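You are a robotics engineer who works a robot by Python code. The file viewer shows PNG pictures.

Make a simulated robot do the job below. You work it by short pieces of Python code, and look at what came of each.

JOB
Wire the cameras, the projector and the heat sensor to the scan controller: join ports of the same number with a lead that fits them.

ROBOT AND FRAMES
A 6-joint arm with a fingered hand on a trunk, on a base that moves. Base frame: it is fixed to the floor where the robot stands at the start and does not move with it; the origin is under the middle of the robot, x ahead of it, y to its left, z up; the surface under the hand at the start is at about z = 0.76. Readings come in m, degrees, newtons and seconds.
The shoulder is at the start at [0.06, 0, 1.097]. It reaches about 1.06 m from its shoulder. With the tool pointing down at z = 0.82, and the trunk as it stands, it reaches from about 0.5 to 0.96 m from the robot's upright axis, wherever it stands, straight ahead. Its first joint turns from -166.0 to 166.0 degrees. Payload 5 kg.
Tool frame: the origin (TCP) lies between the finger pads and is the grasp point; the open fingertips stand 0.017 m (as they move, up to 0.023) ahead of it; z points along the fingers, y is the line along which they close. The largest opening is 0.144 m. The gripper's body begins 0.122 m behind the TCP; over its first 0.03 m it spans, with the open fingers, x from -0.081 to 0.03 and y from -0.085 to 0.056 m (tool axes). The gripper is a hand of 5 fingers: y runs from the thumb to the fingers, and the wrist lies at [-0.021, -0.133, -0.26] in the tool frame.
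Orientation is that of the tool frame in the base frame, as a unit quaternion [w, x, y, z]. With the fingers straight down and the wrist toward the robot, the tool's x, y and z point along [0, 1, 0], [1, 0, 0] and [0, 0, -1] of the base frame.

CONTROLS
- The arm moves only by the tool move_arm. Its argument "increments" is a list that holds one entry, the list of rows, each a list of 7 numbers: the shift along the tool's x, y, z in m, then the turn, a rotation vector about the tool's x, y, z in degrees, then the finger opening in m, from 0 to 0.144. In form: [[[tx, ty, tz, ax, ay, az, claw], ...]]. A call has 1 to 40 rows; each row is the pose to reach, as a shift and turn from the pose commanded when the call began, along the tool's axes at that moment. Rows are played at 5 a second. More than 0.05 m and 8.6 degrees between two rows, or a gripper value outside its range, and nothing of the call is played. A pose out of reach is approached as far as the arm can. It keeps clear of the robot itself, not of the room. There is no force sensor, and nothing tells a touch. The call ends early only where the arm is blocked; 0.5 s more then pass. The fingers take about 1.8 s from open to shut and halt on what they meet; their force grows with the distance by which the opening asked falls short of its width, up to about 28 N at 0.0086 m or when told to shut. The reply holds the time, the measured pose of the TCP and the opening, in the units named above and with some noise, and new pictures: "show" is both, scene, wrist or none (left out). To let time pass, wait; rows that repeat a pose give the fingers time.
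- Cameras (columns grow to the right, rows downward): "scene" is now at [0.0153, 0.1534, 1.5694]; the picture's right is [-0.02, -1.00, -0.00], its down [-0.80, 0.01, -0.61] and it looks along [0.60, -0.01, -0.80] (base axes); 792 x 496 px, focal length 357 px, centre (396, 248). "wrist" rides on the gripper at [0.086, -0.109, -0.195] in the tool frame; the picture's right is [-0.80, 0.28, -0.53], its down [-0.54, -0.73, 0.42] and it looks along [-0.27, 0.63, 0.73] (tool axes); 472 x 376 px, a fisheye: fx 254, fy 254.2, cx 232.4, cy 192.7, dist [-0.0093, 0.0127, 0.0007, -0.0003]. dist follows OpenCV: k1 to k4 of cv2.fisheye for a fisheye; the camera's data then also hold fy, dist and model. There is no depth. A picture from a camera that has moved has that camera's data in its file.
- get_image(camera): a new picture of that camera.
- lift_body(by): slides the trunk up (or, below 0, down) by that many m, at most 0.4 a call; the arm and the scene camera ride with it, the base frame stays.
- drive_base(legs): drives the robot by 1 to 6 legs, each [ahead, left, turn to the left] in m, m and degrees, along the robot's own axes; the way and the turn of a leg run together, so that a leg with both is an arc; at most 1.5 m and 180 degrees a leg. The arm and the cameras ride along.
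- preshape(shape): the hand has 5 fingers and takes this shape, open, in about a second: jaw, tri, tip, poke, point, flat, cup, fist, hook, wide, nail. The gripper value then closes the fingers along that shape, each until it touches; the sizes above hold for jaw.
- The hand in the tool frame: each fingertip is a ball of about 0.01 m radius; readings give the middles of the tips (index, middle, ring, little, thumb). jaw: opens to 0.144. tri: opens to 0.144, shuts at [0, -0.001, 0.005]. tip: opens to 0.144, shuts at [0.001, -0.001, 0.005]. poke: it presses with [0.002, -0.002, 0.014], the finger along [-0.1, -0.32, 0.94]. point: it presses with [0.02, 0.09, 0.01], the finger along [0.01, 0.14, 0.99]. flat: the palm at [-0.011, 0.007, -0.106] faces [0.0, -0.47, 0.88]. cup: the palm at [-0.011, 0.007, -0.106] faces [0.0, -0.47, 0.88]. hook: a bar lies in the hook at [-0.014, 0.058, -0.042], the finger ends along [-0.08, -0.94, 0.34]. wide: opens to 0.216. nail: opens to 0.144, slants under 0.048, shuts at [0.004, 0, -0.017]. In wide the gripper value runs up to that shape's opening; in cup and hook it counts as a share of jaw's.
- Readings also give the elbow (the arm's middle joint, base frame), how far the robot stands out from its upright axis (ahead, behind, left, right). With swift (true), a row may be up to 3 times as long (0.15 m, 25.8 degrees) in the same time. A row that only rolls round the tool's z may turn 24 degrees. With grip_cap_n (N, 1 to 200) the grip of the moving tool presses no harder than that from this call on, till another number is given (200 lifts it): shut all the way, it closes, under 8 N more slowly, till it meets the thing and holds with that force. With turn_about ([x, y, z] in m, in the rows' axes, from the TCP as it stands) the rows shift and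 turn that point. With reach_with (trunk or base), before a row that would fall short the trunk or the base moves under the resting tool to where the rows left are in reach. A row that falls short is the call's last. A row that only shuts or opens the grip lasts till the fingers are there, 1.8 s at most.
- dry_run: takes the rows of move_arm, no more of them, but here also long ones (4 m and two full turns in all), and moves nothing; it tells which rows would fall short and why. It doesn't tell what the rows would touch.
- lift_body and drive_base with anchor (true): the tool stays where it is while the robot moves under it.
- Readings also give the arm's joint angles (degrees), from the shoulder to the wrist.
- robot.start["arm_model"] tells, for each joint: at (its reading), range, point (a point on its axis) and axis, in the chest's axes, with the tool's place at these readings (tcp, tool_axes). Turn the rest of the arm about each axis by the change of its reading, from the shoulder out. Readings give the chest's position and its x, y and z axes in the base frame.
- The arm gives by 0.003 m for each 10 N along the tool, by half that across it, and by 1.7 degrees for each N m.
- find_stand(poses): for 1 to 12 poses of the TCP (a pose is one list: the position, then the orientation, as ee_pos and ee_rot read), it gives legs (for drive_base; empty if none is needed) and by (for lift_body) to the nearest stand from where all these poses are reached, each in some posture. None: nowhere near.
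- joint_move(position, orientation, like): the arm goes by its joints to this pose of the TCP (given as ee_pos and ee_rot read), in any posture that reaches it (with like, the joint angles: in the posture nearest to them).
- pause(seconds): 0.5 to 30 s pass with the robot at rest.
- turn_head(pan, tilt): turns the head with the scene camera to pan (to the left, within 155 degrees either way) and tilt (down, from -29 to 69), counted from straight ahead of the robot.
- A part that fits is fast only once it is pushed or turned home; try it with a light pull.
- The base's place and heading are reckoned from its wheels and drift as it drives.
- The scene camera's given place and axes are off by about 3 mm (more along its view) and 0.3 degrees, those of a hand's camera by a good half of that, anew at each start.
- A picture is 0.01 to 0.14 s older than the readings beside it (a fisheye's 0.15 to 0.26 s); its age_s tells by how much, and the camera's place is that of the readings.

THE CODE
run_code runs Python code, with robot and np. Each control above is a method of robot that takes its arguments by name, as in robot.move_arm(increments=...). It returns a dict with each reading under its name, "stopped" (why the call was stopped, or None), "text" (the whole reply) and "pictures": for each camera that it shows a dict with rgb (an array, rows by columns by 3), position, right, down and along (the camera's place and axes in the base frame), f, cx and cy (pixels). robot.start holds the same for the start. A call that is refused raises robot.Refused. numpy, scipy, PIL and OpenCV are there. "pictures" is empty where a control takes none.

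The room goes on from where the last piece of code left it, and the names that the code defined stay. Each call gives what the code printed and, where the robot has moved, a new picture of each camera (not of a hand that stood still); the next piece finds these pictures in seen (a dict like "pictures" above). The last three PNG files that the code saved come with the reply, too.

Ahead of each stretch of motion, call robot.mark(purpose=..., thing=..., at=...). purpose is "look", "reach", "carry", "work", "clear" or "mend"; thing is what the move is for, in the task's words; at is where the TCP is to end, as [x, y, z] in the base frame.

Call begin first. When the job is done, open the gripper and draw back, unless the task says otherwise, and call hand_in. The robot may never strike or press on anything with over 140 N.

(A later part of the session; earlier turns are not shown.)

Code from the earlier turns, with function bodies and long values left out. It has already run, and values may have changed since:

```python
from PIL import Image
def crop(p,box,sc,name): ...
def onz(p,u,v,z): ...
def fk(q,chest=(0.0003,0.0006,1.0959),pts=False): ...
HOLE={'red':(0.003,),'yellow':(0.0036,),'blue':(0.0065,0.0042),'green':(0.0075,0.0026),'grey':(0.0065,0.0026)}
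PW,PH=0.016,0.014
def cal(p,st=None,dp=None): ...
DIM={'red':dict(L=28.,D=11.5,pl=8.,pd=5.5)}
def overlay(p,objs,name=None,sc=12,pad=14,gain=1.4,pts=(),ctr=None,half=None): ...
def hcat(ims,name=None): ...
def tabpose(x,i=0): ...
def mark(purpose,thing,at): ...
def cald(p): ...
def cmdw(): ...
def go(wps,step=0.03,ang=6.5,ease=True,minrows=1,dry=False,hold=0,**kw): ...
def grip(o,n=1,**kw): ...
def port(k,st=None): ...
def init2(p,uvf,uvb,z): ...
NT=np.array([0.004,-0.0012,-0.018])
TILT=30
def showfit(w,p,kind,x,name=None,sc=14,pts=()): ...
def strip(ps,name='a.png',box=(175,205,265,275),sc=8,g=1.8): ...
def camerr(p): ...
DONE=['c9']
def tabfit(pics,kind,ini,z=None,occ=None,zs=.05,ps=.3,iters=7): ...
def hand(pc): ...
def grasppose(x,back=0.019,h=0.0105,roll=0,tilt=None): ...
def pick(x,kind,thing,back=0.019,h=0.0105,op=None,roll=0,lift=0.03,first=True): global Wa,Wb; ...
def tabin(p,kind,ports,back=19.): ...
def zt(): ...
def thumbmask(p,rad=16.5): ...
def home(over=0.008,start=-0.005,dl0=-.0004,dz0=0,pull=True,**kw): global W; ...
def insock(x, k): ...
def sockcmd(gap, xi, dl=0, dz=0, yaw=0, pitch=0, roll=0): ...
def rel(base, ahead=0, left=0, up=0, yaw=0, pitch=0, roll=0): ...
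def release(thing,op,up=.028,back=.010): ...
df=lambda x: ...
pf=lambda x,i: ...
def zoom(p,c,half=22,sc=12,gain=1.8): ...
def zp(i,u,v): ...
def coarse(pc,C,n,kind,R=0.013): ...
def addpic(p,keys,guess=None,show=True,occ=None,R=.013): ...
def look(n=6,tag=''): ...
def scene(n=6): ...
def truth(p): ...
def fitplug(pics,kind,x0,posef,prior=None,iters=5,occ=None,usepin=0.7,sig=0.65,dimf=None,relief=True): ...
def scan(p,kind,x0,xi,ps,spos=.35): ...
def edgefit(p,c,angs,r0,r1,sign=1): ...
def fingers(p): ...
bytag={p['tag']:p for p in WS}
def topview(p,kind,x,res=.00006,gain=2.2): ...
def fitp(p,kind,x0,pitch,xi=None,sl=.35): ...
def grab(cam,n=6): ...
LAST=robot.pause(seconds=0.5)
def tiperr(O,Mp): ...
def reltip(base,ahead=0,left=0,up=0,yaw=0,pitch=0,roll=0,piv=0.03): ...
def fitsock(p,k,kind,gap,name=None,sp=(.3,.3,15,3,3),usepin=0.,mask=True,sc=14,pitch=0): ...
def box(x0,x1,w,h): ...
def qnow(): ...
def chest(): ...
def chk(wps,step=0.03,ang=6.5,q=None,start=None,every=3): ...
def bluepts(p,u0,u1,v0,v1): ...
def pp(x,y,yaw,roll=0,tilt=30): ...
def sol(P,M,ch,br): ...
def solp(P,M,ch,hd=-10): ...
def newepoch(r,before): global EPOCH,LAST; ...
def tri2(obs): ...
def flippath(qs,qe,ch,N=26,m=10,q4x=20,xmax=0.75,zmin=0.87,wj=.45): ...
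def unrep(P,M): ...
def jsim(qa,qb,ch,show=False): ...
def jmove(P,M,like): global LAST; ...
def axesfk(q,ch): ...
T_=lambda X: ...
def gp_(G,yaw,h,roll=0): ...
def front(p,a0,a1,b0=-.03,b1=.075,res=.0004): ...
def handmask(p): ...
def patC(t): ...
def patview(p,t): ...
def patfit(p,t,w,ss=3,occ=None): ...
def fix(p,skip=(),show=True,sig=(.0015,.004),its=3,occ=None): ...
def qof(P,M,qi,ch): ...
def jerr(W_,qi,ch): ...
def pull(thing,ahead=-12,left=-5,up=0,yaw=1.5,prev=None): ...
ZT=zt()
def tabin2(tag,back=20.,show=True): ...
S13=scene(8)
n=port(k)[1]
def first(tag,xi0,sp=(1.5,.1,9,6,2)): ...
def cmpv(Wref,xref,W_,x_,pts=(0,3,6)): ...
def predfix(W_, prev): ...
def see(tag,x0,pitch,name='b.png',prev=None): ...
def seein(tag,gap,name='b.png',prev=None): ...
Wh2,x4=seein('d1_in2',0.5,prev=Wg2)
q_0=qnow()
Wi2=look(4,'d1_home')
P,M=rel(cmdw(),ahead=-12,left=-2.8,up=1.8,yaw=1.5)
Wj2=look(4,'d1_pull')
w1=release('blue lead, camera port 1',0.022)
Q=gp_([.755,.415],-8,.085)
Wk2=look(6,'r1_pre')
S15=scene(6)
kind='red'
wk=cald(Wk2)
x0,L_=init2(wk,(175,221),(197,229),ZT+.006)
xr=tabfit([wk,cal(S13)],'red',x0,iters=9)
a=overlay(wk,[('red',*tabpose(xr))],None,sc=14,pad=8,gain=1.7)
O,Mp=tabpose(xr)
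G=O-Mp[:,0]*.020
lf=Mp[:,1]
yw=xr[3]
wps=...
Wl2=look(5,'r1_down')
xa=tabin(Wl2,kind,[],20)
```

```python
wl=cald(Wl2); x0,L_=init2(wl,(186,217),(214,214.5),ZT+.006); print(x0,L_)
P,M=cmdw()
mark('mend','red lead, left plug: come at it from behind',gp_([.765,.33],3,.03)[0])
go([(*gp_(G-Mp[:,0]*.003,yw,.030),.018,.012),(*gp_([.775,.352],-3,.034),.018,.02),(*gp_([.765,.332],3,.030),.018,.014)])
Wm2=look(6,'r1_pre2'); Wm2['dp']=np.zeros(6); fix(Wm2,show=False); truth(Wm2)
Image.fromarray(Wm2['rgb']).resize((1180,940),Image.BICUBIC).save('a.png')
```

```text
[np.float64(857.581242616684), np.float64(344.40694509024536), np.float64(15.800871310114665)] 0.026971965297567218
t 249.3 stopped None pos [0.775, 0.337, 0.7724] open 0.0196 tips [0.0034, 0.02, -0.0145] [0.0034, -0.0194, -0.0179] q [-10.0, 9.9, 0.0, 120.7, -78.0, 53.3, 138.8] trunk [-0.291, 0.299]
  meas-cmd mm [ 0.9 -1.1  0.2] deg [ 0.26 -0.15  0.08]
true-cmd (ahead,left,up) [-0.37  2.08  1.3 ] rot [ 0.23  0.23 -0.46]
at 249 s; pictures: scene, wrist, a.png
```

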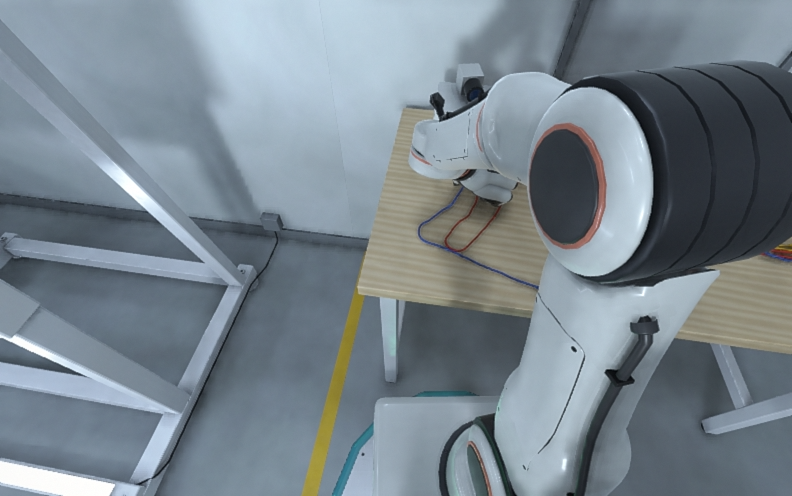

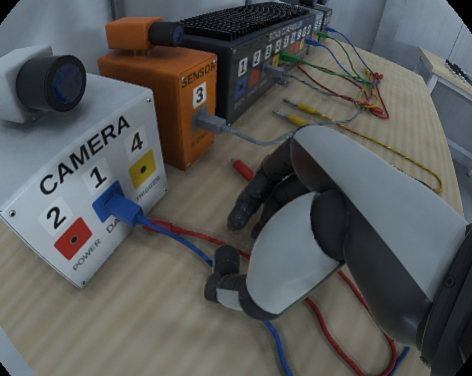

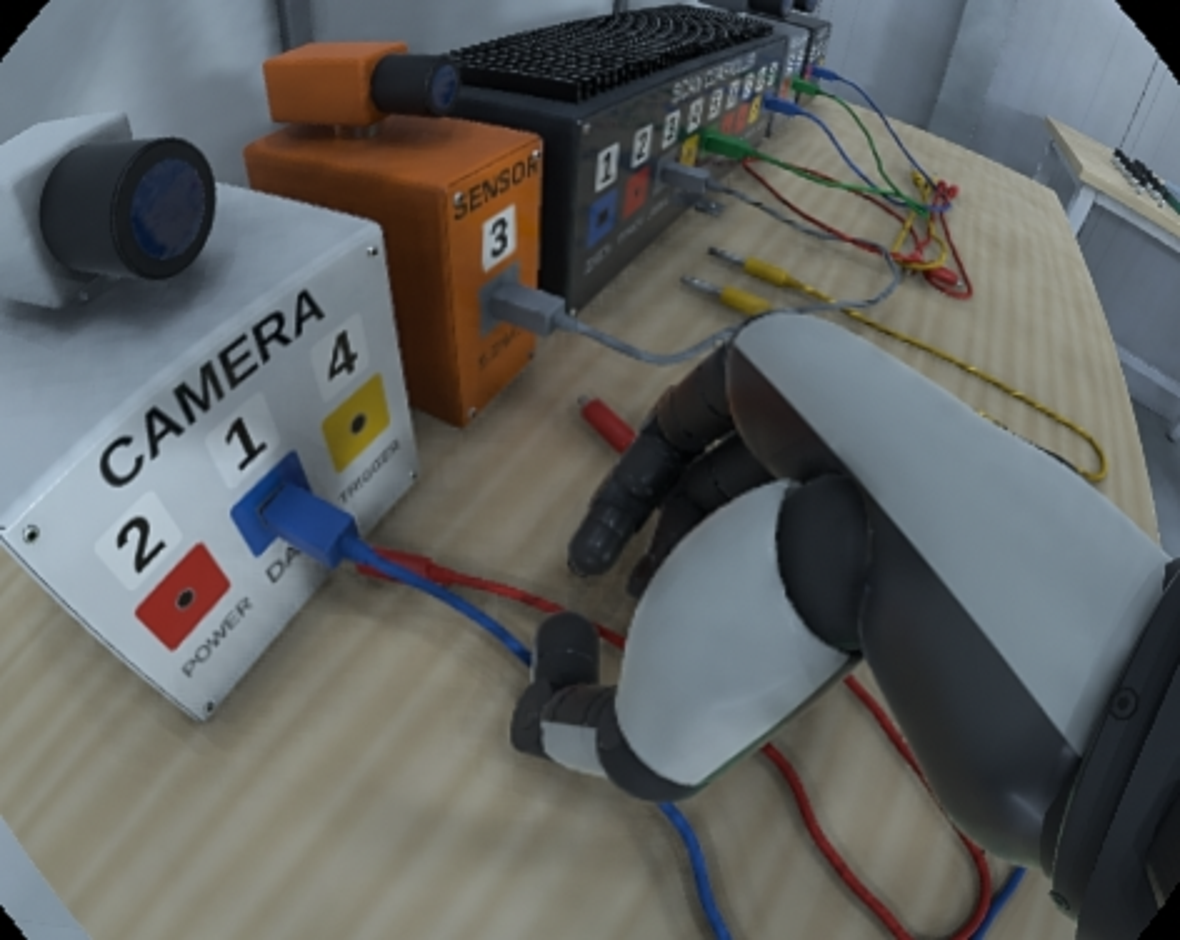

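```python
import inspect
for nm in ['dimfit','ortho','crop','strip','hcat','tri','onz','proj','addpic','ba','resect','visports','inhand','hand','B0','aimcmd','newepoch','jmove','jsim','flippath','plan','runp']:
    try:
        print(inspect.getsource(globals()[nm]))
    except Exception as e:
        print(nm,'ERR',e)
print(NT,TILT,DIM,HOLE,PW,PH)
S=scene(6); W=look(6,'Wn1')
Image.fromarray(S['rgb']).resize((1584,992),Image.BICUBIC).save('a.png')
Image.fromarray(W['rgb']).resize((1416,1128),Image.BICUBIC).save('b.png')
```

```text
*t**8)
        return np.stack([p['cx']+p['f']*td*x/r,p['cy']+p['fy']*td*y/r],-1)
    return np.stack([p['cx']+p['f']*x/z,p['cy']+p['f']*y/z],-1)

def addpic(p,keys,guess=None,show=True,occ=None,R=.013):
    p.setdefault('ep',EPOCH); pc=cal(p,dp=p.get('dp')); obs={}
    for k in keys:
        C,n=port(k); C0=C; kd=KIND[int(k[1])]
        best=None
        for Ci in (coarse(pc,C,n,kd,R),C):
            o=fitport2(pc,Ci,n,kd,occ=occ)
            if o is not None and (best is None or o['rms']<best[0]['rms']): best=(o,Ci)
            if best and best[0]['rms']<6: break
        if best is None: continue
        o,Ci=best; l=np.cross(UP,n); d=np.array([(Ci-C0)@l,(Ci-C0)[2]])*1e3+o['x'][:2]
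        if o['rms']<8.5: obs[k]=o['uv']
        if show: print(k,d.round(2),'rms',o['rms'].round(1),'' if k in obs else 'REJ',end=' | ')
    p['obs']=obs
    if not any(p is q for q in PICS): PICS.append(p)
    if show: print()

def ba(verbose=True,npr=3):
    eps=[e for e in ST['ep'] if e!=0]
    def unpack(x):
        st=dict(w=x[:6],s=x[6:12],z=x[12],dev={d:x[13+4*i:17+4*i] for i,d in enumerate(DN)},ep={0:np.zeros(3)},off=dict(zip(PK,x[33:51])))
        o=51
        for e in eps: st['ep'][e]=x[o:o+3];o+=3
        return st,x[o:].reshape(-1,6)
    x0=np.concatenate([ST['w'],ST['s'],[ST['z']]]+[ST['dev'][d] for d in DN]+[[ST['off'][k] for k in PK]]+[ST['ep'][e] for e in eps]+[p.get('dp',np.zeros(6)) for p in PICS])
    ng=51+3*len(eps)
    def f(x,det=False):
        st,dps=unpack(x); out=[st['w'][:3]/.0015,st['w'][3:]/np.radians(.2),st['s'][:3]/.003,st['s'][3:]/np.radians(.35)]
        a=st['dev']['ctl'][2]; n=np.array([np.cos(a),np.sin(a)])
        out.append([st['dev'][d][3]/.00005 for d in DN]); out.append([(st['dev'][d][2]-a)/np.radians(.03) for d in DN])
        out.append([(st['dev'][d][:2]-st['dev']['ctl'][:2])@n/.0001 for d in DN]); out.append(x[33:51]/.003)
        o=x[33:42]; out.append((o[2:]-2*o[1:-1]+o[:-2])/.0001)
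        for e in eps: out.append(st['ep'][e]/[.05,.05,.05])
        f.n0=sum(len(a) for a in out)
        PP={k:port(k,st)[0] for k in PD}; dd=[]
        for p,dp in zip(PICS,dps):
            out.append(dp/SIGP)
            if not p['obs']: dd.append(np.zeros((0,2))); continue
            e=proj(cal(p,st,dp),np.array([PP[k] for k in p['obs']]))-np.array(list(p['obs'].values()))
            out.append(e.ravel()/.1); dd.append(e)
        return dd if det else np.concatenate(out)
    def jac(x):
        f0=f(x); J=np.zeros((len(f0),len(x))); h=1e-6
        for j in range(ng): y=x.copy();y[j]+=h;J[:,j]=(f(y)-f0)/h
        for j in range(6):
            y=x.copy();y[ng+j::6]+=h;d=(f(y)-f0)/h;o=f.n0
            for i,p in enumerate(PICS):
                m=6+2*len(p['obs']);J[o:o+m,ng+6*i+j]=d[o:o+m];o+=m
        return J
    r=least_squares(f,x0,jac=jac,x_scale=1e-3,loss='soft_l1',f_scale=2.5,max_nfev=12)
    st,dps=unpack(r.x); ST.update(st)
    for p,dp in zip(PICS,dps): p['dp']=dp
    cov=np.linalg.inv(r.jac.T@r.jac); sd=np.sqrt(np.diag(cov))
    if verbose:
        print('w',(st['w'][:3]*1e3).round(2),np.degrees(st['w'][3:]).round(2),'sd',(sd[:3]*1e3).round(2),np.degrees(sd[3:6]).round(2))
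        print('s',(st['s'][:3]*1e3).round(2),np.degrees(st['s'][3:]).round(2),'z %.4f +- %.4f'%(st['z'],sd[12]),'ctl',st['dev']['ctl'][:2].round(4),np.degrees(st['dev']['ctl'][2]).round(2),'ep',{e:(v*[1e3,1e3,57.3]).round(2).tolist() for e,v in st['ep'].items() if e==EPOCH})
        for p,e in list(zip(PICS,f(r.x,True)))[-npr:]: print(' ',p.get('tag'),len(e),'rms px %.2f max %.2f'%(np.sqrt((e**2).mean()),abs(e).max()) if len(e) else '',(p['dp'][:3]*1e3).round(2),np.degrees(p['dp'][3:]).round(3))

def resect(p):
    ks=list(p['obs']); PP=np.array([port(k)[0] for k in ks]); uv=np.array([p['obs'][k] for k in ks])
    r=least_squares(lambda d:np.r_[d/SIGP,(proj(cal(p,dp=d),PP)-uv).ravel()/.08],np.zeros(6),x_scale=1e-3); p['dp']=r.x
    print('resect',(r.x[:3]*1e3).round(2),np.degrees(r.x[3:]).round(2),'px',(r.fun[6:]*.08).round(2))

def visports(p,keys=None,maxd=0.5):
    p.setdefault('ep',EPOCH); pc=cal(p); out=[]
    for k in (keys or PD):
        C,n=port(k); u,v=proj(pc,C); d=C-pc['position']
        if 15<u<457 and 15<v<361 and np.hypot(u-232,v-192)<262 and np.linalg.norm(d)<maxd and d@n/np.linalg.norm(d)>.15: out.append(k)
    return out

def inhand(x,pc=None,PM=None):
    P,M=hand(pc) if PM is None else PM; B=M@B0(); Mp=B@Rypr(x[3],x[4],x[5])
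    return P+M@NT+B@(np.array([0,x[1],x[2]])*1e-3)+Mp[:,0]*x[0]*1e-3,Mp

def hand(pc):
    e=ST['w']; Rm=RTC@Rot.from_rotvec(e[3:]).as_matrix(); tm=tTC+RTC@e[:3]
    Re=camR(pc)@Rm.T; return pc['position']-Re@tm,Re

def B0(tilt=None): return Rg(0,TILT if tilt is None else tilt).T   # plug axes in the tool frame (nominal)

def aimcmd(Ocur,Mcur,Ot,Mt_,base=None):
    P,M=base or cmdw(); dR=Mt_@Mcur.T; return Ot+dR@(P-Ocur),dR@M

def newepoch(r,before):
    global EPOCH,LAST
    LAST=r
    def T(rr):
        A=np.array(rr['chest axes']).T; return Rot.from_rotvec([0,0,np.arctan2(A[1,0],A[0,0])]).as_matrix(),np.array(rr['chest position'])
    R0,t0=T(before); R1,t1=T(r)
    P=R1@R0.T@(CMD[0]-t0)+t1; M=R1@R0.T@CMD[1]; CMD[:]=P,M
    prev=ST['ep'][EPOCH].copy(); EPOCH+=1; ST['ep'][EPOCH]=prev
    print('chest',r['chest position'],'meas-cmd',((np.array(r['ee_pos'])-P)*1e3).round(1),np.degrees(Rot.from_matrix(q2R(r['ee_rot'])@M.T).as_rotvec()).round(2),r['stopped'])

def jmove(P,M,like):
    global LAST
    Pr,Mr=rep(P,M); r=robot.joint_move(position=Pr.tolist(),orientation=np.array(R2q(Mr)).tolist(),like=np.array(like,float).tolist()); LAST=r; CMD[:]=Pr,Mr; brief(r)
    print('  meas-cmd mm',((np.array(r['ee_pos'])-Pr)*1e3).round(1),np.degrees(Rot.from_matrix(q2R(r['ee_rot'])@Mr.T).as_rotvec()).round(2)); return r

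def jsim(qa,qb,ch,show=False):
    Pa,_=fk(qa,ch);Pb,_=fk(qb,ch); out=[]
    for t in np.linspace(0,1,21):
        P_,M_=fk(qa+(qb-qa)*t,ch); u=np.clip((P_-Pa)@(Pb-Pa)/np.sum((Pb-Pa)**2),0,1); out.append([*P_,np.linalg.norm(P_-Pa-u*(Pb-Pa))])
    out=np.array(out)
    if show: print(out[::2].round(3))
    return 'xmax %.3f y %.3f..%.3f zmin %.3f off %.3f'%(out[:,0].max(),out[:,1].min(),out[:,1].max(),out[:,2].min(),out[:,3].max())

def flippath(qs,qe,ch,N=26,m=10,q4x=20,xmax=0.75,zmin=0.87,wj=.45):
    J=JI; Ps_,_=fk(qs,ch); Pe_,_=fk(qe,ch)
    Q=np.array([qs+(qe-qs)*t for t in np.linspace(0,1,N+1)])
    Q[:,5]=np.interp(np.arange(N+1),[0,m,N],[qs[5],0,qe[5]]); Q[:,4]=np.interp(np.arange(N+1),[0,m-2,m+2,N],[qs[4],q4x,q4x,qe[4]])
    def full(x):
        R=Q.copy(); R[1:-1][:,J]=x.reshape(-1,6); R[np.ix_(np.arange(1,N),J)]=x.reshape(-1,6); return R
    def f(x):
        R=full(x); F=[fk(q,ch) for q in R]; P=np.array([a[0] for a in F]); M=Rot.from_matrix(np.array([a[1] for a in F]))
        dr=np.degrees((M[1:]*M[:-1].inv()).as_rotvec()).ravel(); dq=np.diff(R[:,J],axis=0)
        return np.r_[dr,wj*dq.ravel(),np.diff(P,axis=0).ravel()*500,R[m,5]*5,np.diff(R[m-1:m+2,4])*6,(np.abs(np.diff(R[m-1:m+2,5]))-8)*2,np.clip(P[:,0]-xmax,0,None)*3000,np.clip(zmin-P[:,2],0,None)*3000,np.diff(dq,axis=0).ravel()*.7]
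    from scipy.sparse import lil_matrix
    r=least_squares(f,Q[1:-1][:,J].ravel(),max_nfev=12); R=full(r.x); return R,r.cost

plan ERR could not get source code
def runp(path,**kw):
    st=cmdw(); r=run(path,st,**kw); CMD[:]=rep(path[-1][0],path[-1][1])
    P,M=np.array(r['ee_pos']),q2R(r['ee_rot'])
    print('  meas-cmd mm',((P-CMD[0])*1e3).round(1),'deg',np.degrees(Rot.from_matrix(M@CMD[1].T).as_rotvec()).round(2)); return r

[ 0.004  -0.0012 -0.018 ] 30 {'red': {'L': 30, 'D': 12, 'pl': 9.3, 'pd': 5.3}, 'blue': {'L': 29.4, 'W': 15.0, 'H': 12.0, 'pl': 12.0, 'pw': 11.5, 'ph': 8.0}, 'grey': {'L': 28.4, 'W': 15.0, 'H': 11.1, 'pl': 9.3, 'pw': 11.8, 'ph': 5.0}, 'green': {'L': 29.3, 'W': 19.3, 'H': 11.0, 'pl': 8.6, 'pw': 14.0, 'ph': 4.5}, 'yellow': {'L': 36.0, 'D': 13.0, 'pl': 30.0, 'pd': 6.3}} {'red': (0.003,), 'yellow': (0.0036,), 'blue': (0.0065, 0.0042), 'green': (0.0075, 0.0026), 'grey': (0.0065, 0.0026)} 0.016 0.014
at 249 s; pictures: a.png, b.png
```

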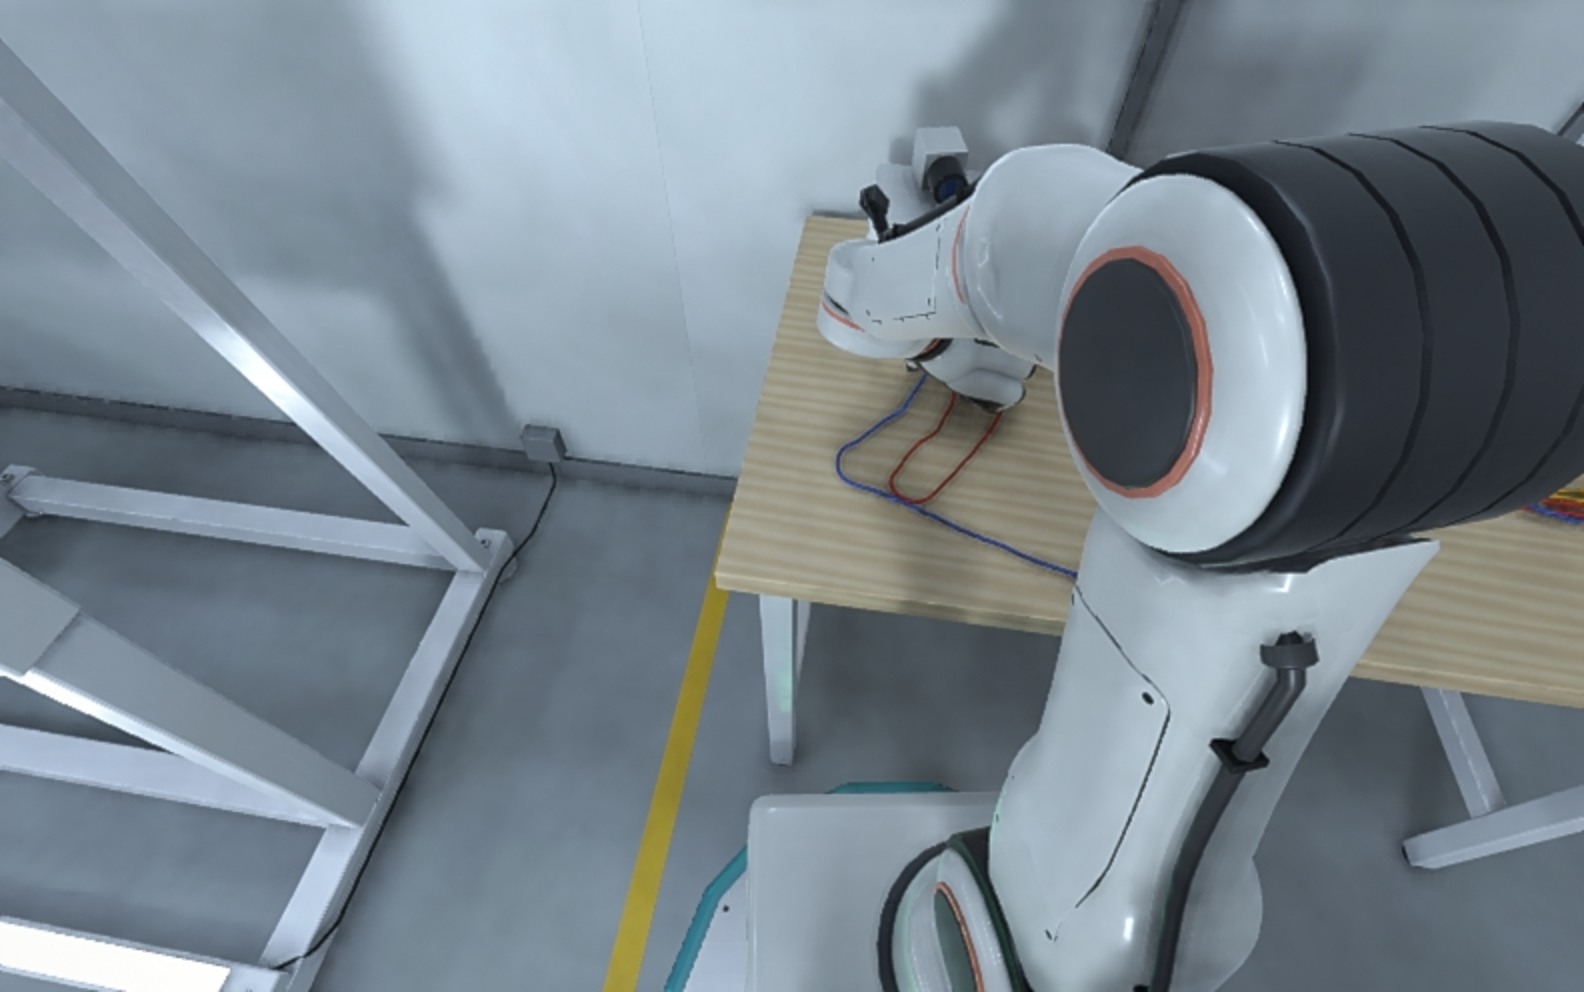

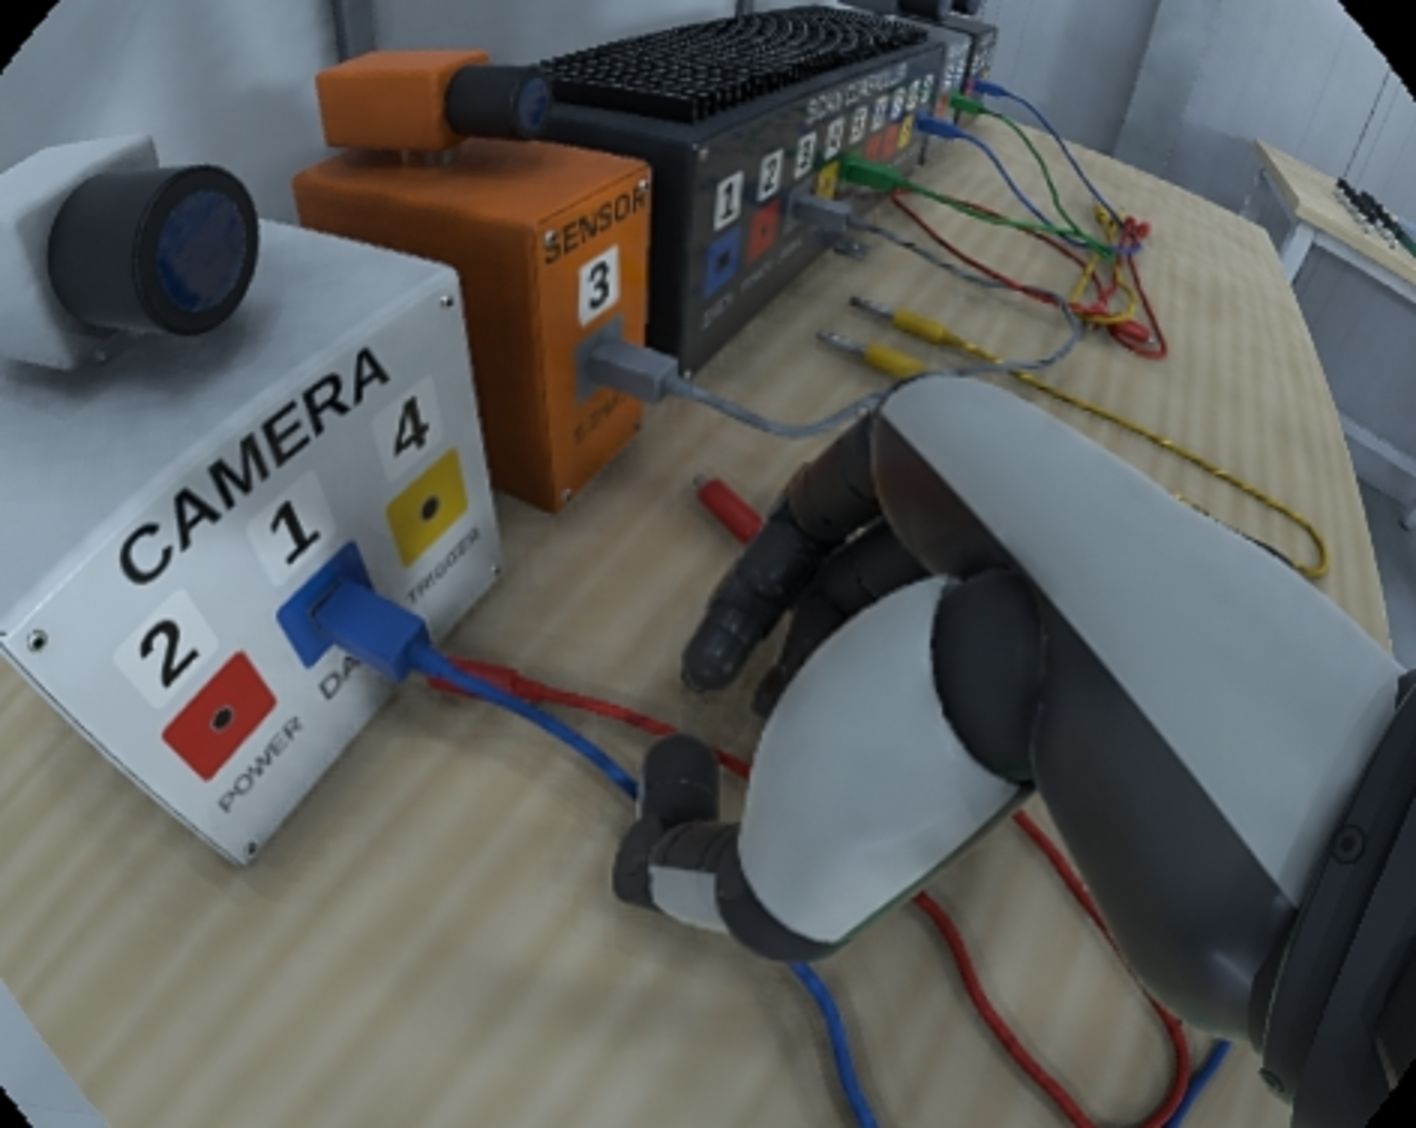

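```python
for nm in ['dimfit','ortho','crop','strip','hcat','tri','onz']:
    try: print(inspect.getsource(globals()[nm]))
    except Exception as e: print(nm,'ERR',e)
W['dp']=np.zeros(6); fix(W); truth(W); w=cald(W); Wn1=W
P,M=hand(w); print('pinch',(P+M@NT).round(4),'ZT',ZT, 'tips',[(P+M@t).round(4) for t in W['tips']])
for uv in [(560/3,698/3),(620/3,712/3),(680/3,738/3),(740/3,768/3),(920/3,900/3),(960/3,965/3),(1000/3,1040/3),(1080/3,1120/3)]:
    print('red',onz(w,uv[0]-.33,uv[1]-.33,ZT+.0022).round(4))
for uv in [(800/3,970/3),(830/3,1020/3),(845/3,1080/3),(865/3,1120/3)]:
    print('blue',onz(w,uv[0]-.33,uv[1]-.33,ZT+.0022).round(4))
crop(W,(120,170,290,300),7,'a.png') if False else Image.fromarray(W['rgb']).crop((120,170,290,310)).resize((170*8,140*8),Image.BICUBIC).save('a.png')
Image.fromarray(bytag['Wl2']['rgb']).resize((1416,1128),Image.BICUBIC).save('b.png')
```

```text
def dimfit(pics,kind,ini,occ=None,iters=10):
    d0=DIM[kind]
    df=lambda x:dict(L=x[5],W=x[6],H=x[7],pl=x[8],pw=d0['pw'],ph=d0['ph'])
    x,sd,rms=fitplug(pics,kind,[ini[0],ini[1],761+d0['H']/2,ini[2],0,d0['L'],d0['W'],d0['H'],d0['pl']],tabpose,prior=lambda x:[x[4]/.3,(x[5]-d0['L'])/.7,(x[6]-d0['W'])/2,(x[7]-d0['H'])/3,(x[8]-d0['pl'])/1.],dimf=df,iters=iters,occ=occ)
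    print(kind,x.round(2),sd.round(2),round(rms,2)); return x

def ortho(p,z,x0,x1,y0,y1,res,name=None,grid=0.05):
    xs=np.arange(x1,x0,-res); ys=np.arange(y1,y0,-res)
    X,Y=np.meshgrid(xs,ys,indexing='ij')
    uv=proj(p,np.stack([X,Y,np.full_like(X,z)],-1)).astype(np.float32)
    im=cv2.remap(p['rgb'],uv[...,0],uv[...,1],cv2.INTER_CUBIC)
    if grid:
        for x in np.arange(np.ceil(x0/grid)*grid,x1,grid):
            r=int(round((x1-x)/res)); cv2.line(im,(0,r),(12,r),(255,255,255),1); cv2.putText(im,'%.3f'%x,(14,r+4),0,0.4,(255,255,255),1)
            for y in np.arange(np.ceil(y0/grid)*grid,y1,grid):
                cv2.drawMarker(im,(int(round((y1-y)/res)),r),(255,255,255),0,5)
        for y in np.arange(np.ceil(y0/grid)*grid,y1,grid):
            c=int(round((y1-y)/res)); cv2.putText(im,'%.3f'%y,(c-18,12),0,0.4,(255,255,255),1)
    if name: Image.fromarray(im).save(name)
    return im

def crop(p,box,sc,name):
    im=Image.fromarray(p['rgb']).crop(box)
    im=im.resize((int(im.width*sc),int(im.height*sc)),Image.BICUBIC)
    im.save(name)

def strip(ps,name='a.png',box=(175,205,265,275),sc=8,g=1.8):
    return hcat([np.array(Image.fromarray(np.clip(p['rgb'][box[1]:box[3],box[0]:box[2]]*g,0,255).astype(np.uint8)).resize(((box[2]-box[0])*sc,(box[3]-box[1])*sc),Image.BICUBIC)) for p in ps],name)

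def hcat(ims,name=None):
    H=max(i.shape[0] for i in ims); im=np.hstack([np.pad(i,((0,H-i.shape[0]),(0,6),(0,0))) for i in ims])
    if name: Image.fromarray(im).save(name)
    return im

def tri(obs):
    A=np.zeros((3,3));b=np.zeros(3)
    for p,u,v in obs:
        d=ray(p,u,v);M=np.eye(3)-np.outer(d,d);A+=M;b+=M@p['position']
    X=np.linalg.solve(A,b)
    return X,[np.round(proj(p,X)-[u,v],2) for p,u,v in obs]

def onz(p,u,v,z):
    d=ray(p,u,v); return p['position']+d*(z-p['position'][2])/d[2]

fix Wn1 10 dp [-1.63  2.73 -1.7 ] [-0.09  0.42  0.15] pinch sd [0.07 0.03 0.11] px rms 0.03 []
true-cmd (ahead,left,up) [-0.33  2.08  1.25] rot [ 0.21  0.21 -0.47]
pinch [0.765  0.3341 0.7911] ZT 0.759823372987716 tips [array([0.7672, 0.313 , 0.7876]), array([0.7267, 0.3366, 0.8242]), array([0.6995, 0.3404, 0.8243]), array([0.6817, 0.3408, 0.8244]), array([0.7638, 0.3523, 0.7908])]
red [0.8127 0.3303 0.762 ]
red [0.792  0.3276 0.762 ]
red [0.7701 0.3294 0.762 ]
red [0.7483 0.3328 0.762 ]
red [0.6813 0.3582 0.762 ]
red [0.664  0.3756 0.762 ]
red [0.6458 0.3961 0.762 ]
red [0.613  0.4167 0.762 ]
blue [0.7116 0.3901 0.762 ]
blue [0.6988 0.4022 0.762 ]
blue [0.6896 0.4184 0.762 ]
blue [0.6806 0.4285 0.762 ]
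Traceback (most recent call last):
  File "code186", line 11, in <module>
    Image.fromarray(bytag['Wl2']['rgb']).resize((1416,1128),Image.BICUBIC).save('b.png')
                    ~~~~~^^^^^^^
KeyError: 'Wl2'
at 249 s; pictures: a.png
```

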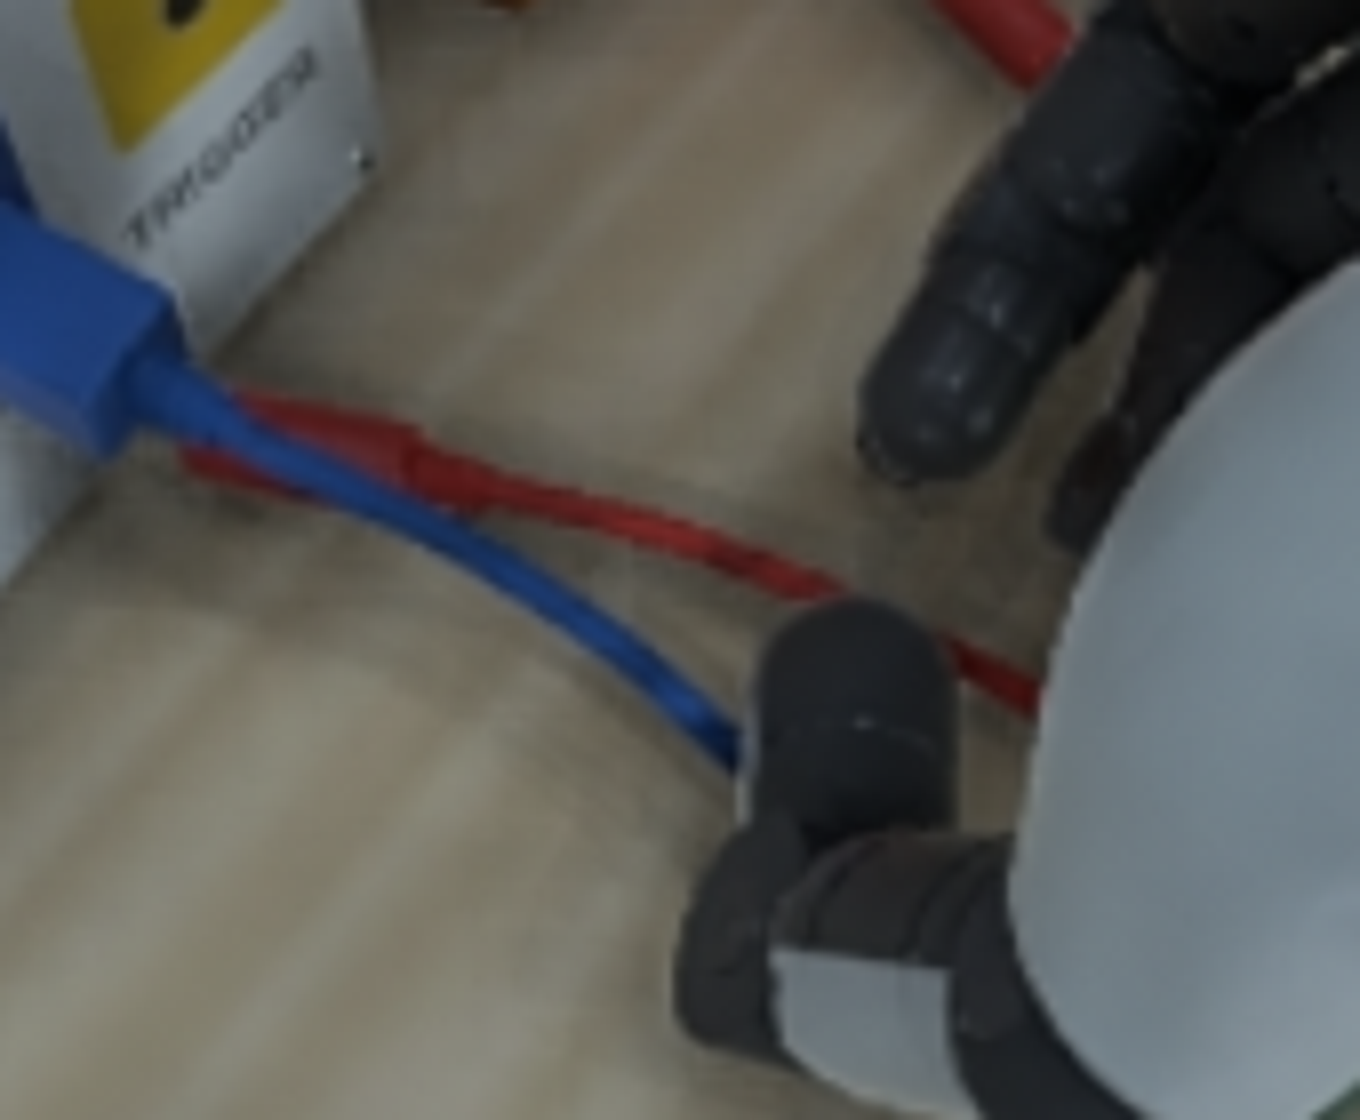

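```python
P,M=gp_([0.774,0.327],0,0.010,roll=6)
chk([(P,M,0.016)])
mark('reach','red lead (2)',P)
go([(P,M,0.016)],step=0.012)
grip(0.0,grip_cap_n=12)
Wn2=look(4,'Wn2')
P2,M2=gp_([0.750,0.324],0,0.0135,roll=6)
mark('work','red lead (2)',P2)
go([(P2,M2,0.0)],step=0.012)
Wn3=look(4,'Wn3')
strip([Wn1,Wn2,Wn3],'a.png',box=(110,170,290,310),sc=3,g=1.4)
```

```text
0 [0.775 0.329 0.762] [ -9.  11.   0. 120. -75.  51. 139.] 
1 [0.78  0.328 0.752] [ -7.  12.   0. 119. -71.  49. 139.] 
rows 2 max joint step 3.5
t 250.3 stopped None pos [0.7839, 0.3345, 0.7559] open 0.0131 tips [0.0052, 0.0151, -0.0178] [0.0029, -0.0171, -0.0183] q [-7.3, 12.2, 0.0, 118.8, -71.6, 48.7, 139.3] trunk [-0.291, 0.299]
  meas-cmd mm [ 0.9 -0.1  3.7] deg [-0.05 -0.18 -0.03]
t 251.9 stopped None pos [0.7837, 0.3338, 0.7545] open 0.0 tips [0.006, 0.0081, -0.0161] [0.0033, -0.011, -0.0172] q [-7.3, 12.1, 0.0, 118.7, -71.5, 48.7, 139.2] trunk [-0.291, 0.299]
  meas-cmd mm [ 0.7 -0.8  2.3] deg [-0.05 -0.29 -0.04]
t 253.3 stopped None pos [0.759, 0.3315, 0.7558] open 0.0 tips [0.0051, 0.0069, -0.0148] [0.0031, -0.0098, -0.017] q [-7.4, 8.7, 0.0, 122.8, -71.6, 48.6, 139.5] trunk [-0.291, 0.299]
  meas-cmd mm [ 0.  -0.1  0.1] deg [0.17 0.06 0.04]
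at 253 s; pictures: scene, wrist, a.png
```

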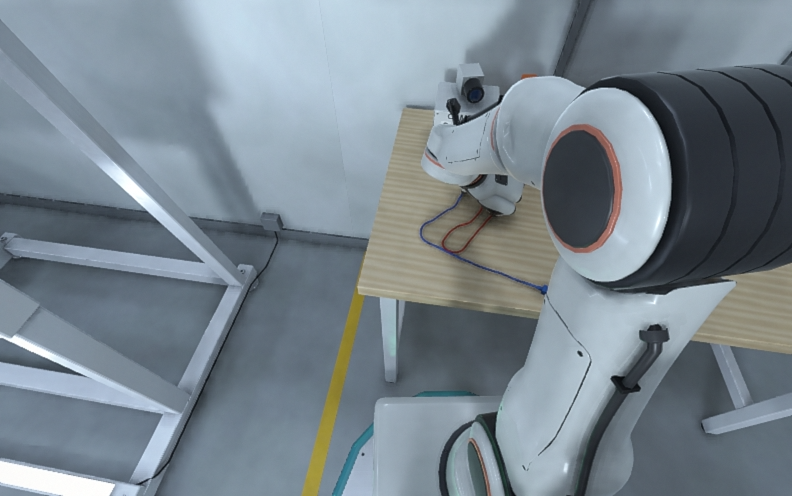

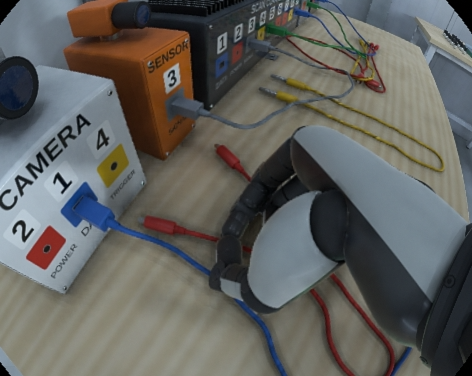

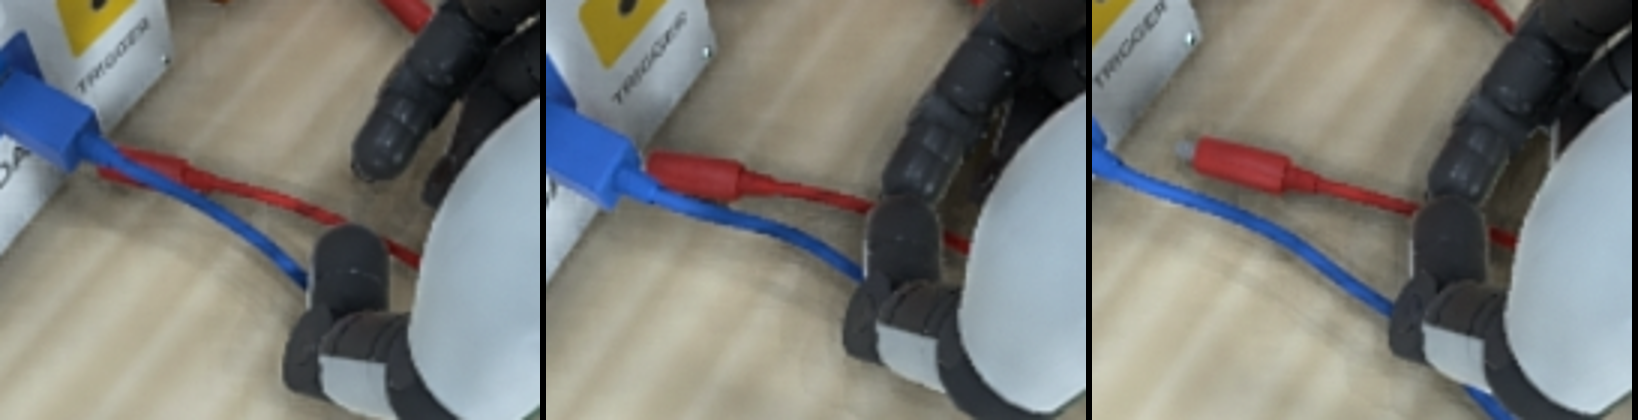

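```python
P1,M1=gp_([0.725,0.312],-2,0.0145,roll=5)
P2,M2=gp_([0.700,0.311],-6,0.0135,roll=4)
mark('work','red lead (2)',P2)
go([(P1,M1,0.0),(P2,M2,0.0)],step=0.015)
Wn4=look(5,'Wn4'); Wn4['dp']=np.zeros(6); fix(Wn4); truth(Wn4)
crop(Wn4,(120,150,290,300),8,'a.png')
```

```text
t 255.0 stopped None pos [0.7103, 0.3169, 0.7571] open 0.0 tips [0.0051, 0.0069, -0.0148] [0.0031, -0.0098, -0.017] q [-9.3, 4.3, 0.0, 129.2, -74.9, 54.9, 145.0] trunk [-0.291, 0.299]
  meas-cmd mm [ 1.3 -0.6  1.4] deg [0.05 0.01 0.25]
fix Wn4 6 dp [-0.34  0.88 -0.54] [-0.    0.11  0.02] pinch sd [0.17 0.06 0.25] px rms 0.01 []
true-cmd (ahead,left,up) [1.06 0.35 0.94] rot [ 0.05 -0.11  0.19]
at 255 s; pictures: scene, wrist, a.png
```

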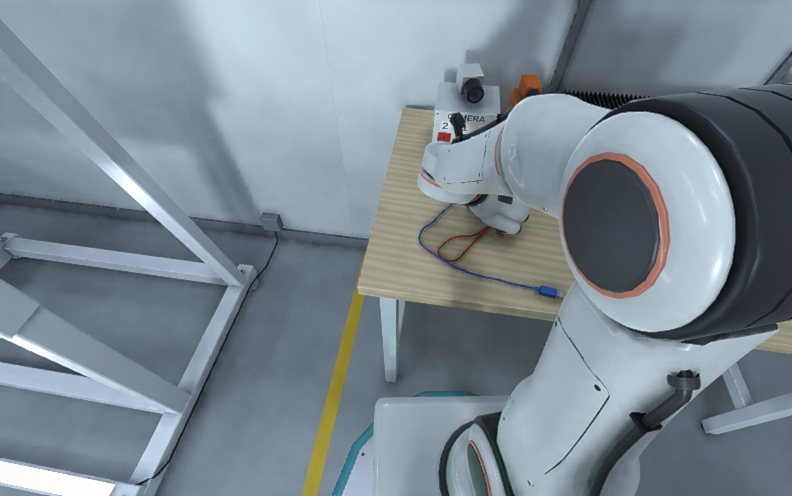

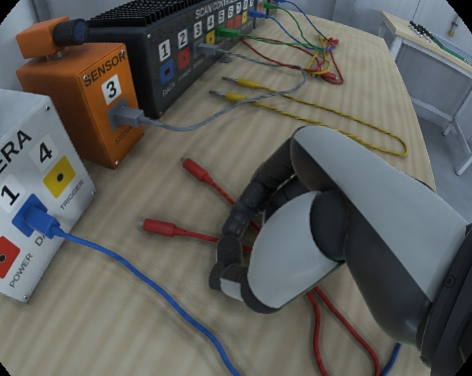

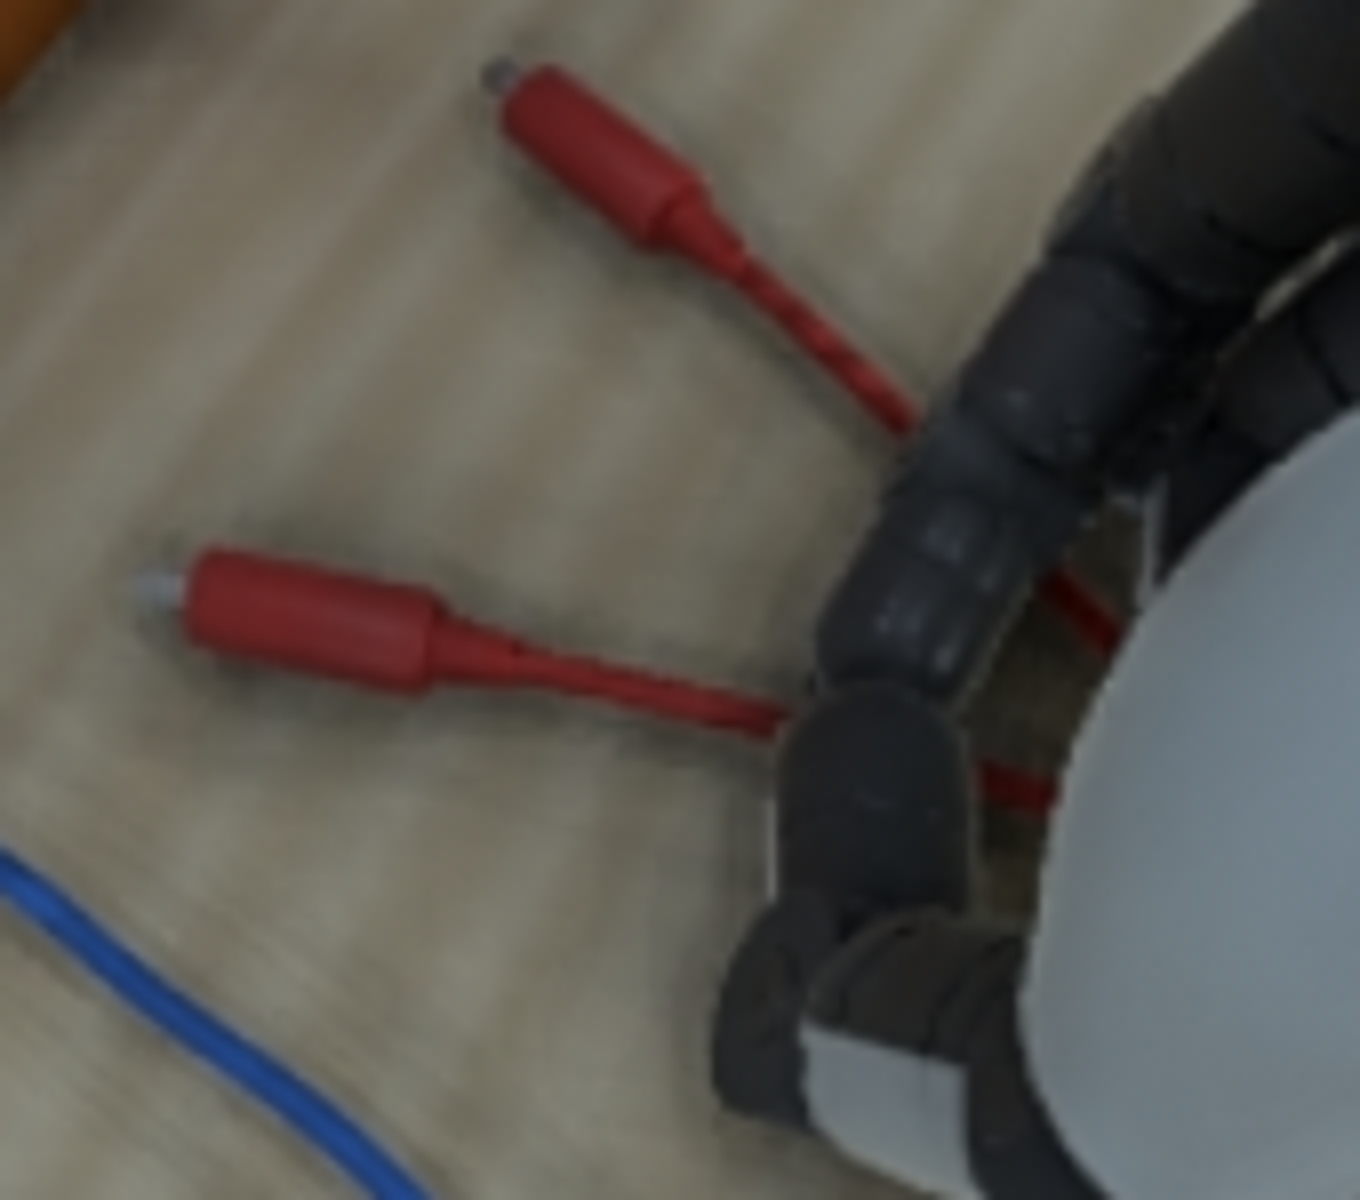

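```python
w=cald(Wn4)
ib,_=init2(w,(120+195/8,150+595/8),(120+435/8,150+640/8),ZT+.006); ia,_=init2(w,(120+530/8,150+90/8),(120+680/8,150+215/8),ZT+.006)
xb=tabfit([w],'red',ib); xa=tabfit([w],'red',ia)
P0,M0=cmdw()
P1,M1=grasppose(xb,back=0.040,h=0.024,roll=0)
mark('reach','red plug (2)',grasppose(xb,0.020)[0])
go([(P0,M0,0.012)],grip_cap_n=200)
go([(P1,M1,0.019)],step=0.02)
Wn5=look(5,'Wn5'); Wn5['dp']=np.zeros(6); fix(Wn5); truth(Wn5); w=cald(Wn5)
xb2=tabfit([w],'red',xb[[0,1,3]],occ=[thumbmask(Wn5)])
overlay(w,[('red',*tabpose(xb2))],'a.png',sc=12,pad=25)
```

```text
red table pose [784.57 313.04 765.82   0.53  -0.18] sd [0.06 0.06 0.05 0.23 0.33] rms 0.5
red table pose [768.26 229.28 765.82 -31.95  -0.46] sd [0.08 0.08 0.05 0.31 0.46] rms 0.46
t 257.0 stopped None pos [0.7105, 0.3168, 0.7568] open 0.0114 tips [0.0036, 0.0143, -0.0169] [0.0032, -0.0149, -0.0187] q [-9.3, 4.4, 0.0, 129.1, -74.9, 55.0, 144.9] trunk [-0.291, 0.299]
  meas-cmd mm [ 1.5 -0.7  1.1] deg [-0.04 -0.12  0.1 ]
t 258.5 stopped None pos [0.754, 0.3177, 0.7643] open 0.0183 tips [0.0041, 0.0201, -0.0157] [0.0027, -0.0205, -0.0176] q [-8.7, 8.5, 0.0, 123.9, -79.2, 53.5, 141.4] trunk [-0.291, 0.299]
  meas-cmd mm [ 0.4 -0.8 -1.9] deg [ 0.13  0.09 -0.09]
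fix Wn5 9 dp [-0.85 -0.06 -0.38] [-0.02  0.07 -0.01] pinch sd [0.07 0.03 0.1 ] px rms 0.01 []
true-cmd (ahead,left,up) [ 0.37  0.12 -1.23] rot [ 0.11  0.17 -0.07]
red table pose [781.74 313.6  765.82   9.02  -0.  ] sd [0.46 0.64 0.05 1.45 0.3 ] rms 0.13
at 258 s; pictures: scene, wrist, a.png
```

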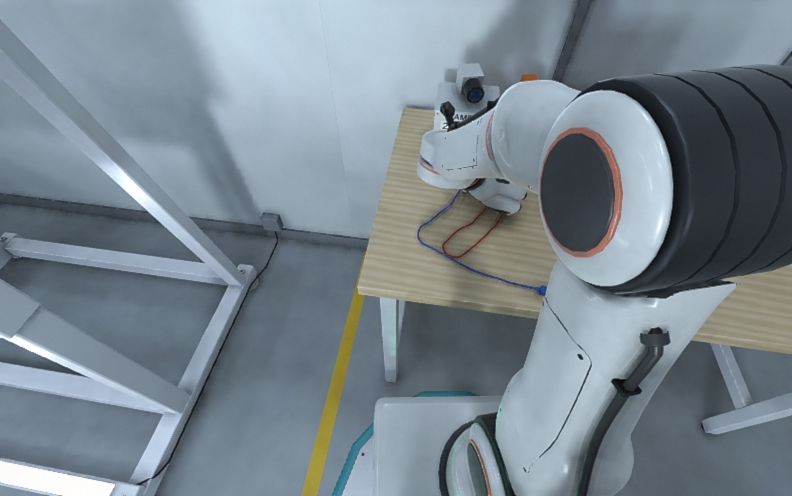

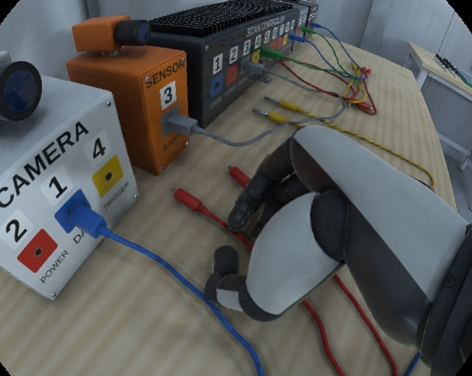

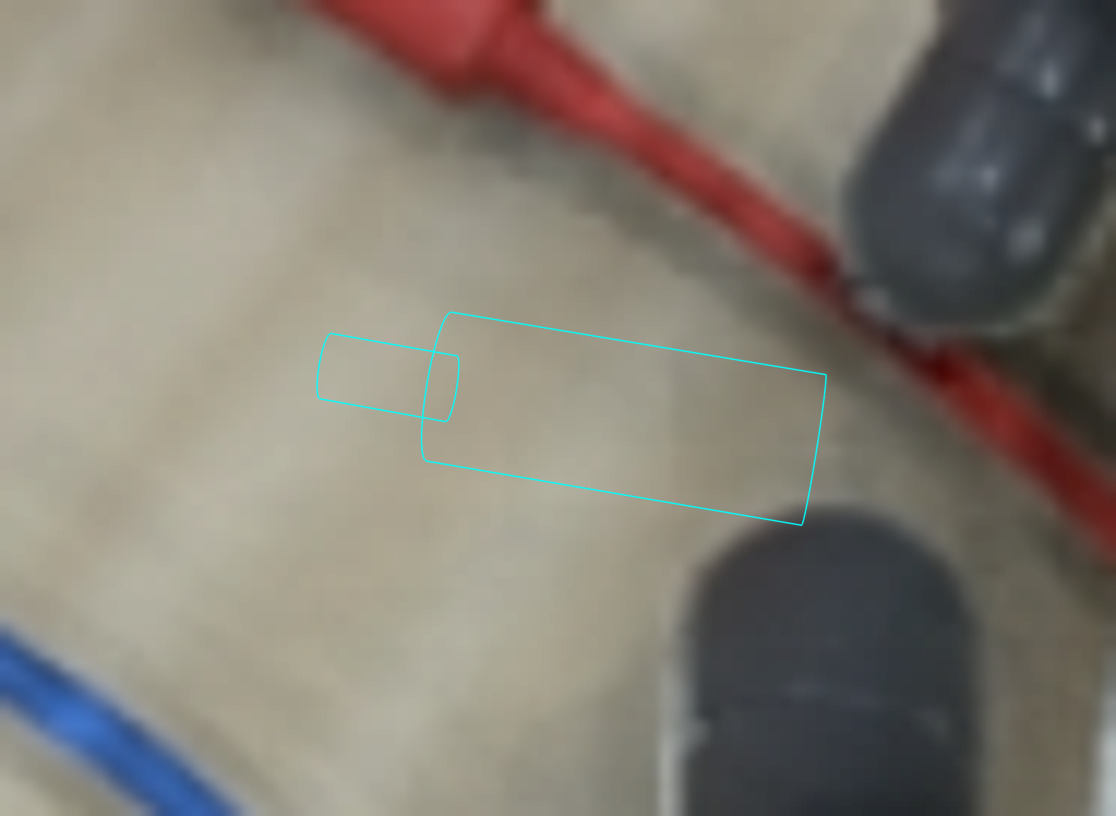

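```python
ib,L_=init2(w,(177,192),(198,207),ZT+.006); print(ib,L_)
xb=tabfit([w],'red',ib,occ=[thumbmask(Wn5)])
ia,L_=init2(w,(233,171),(248,186),ZT+.006); print(ia,L_)
overlay(w,[('red',*tabpose(xb))],'a.png',sc=10,pad=45)
O,Mp=tabpose(xb); print(O-Mp[:,0]*.02, port('d4')[0], port('d3')[0])
```

```text
[np.float64(817.867976272686), np.float64(271.21805508032196), np.float64(-20.149959305772008)] 0.030473260413385682
red table pose [817.19 271.65 765.82 -18.33  -0.31] sd [0.08 0.07 0.05 0.29 0.39] rms 0.48
[np.float64(770.5811346005432), np.float64(220.21310053012562), np.float64(-35.889728599721046)] 0.027463549841576954
[0.79820673 0.27794093 0.76593291] [0.86164134 0.31432811 0.81884107] [0.84536108 0.22093842 0.81880694]
at 258 s; pictures: a.png
```

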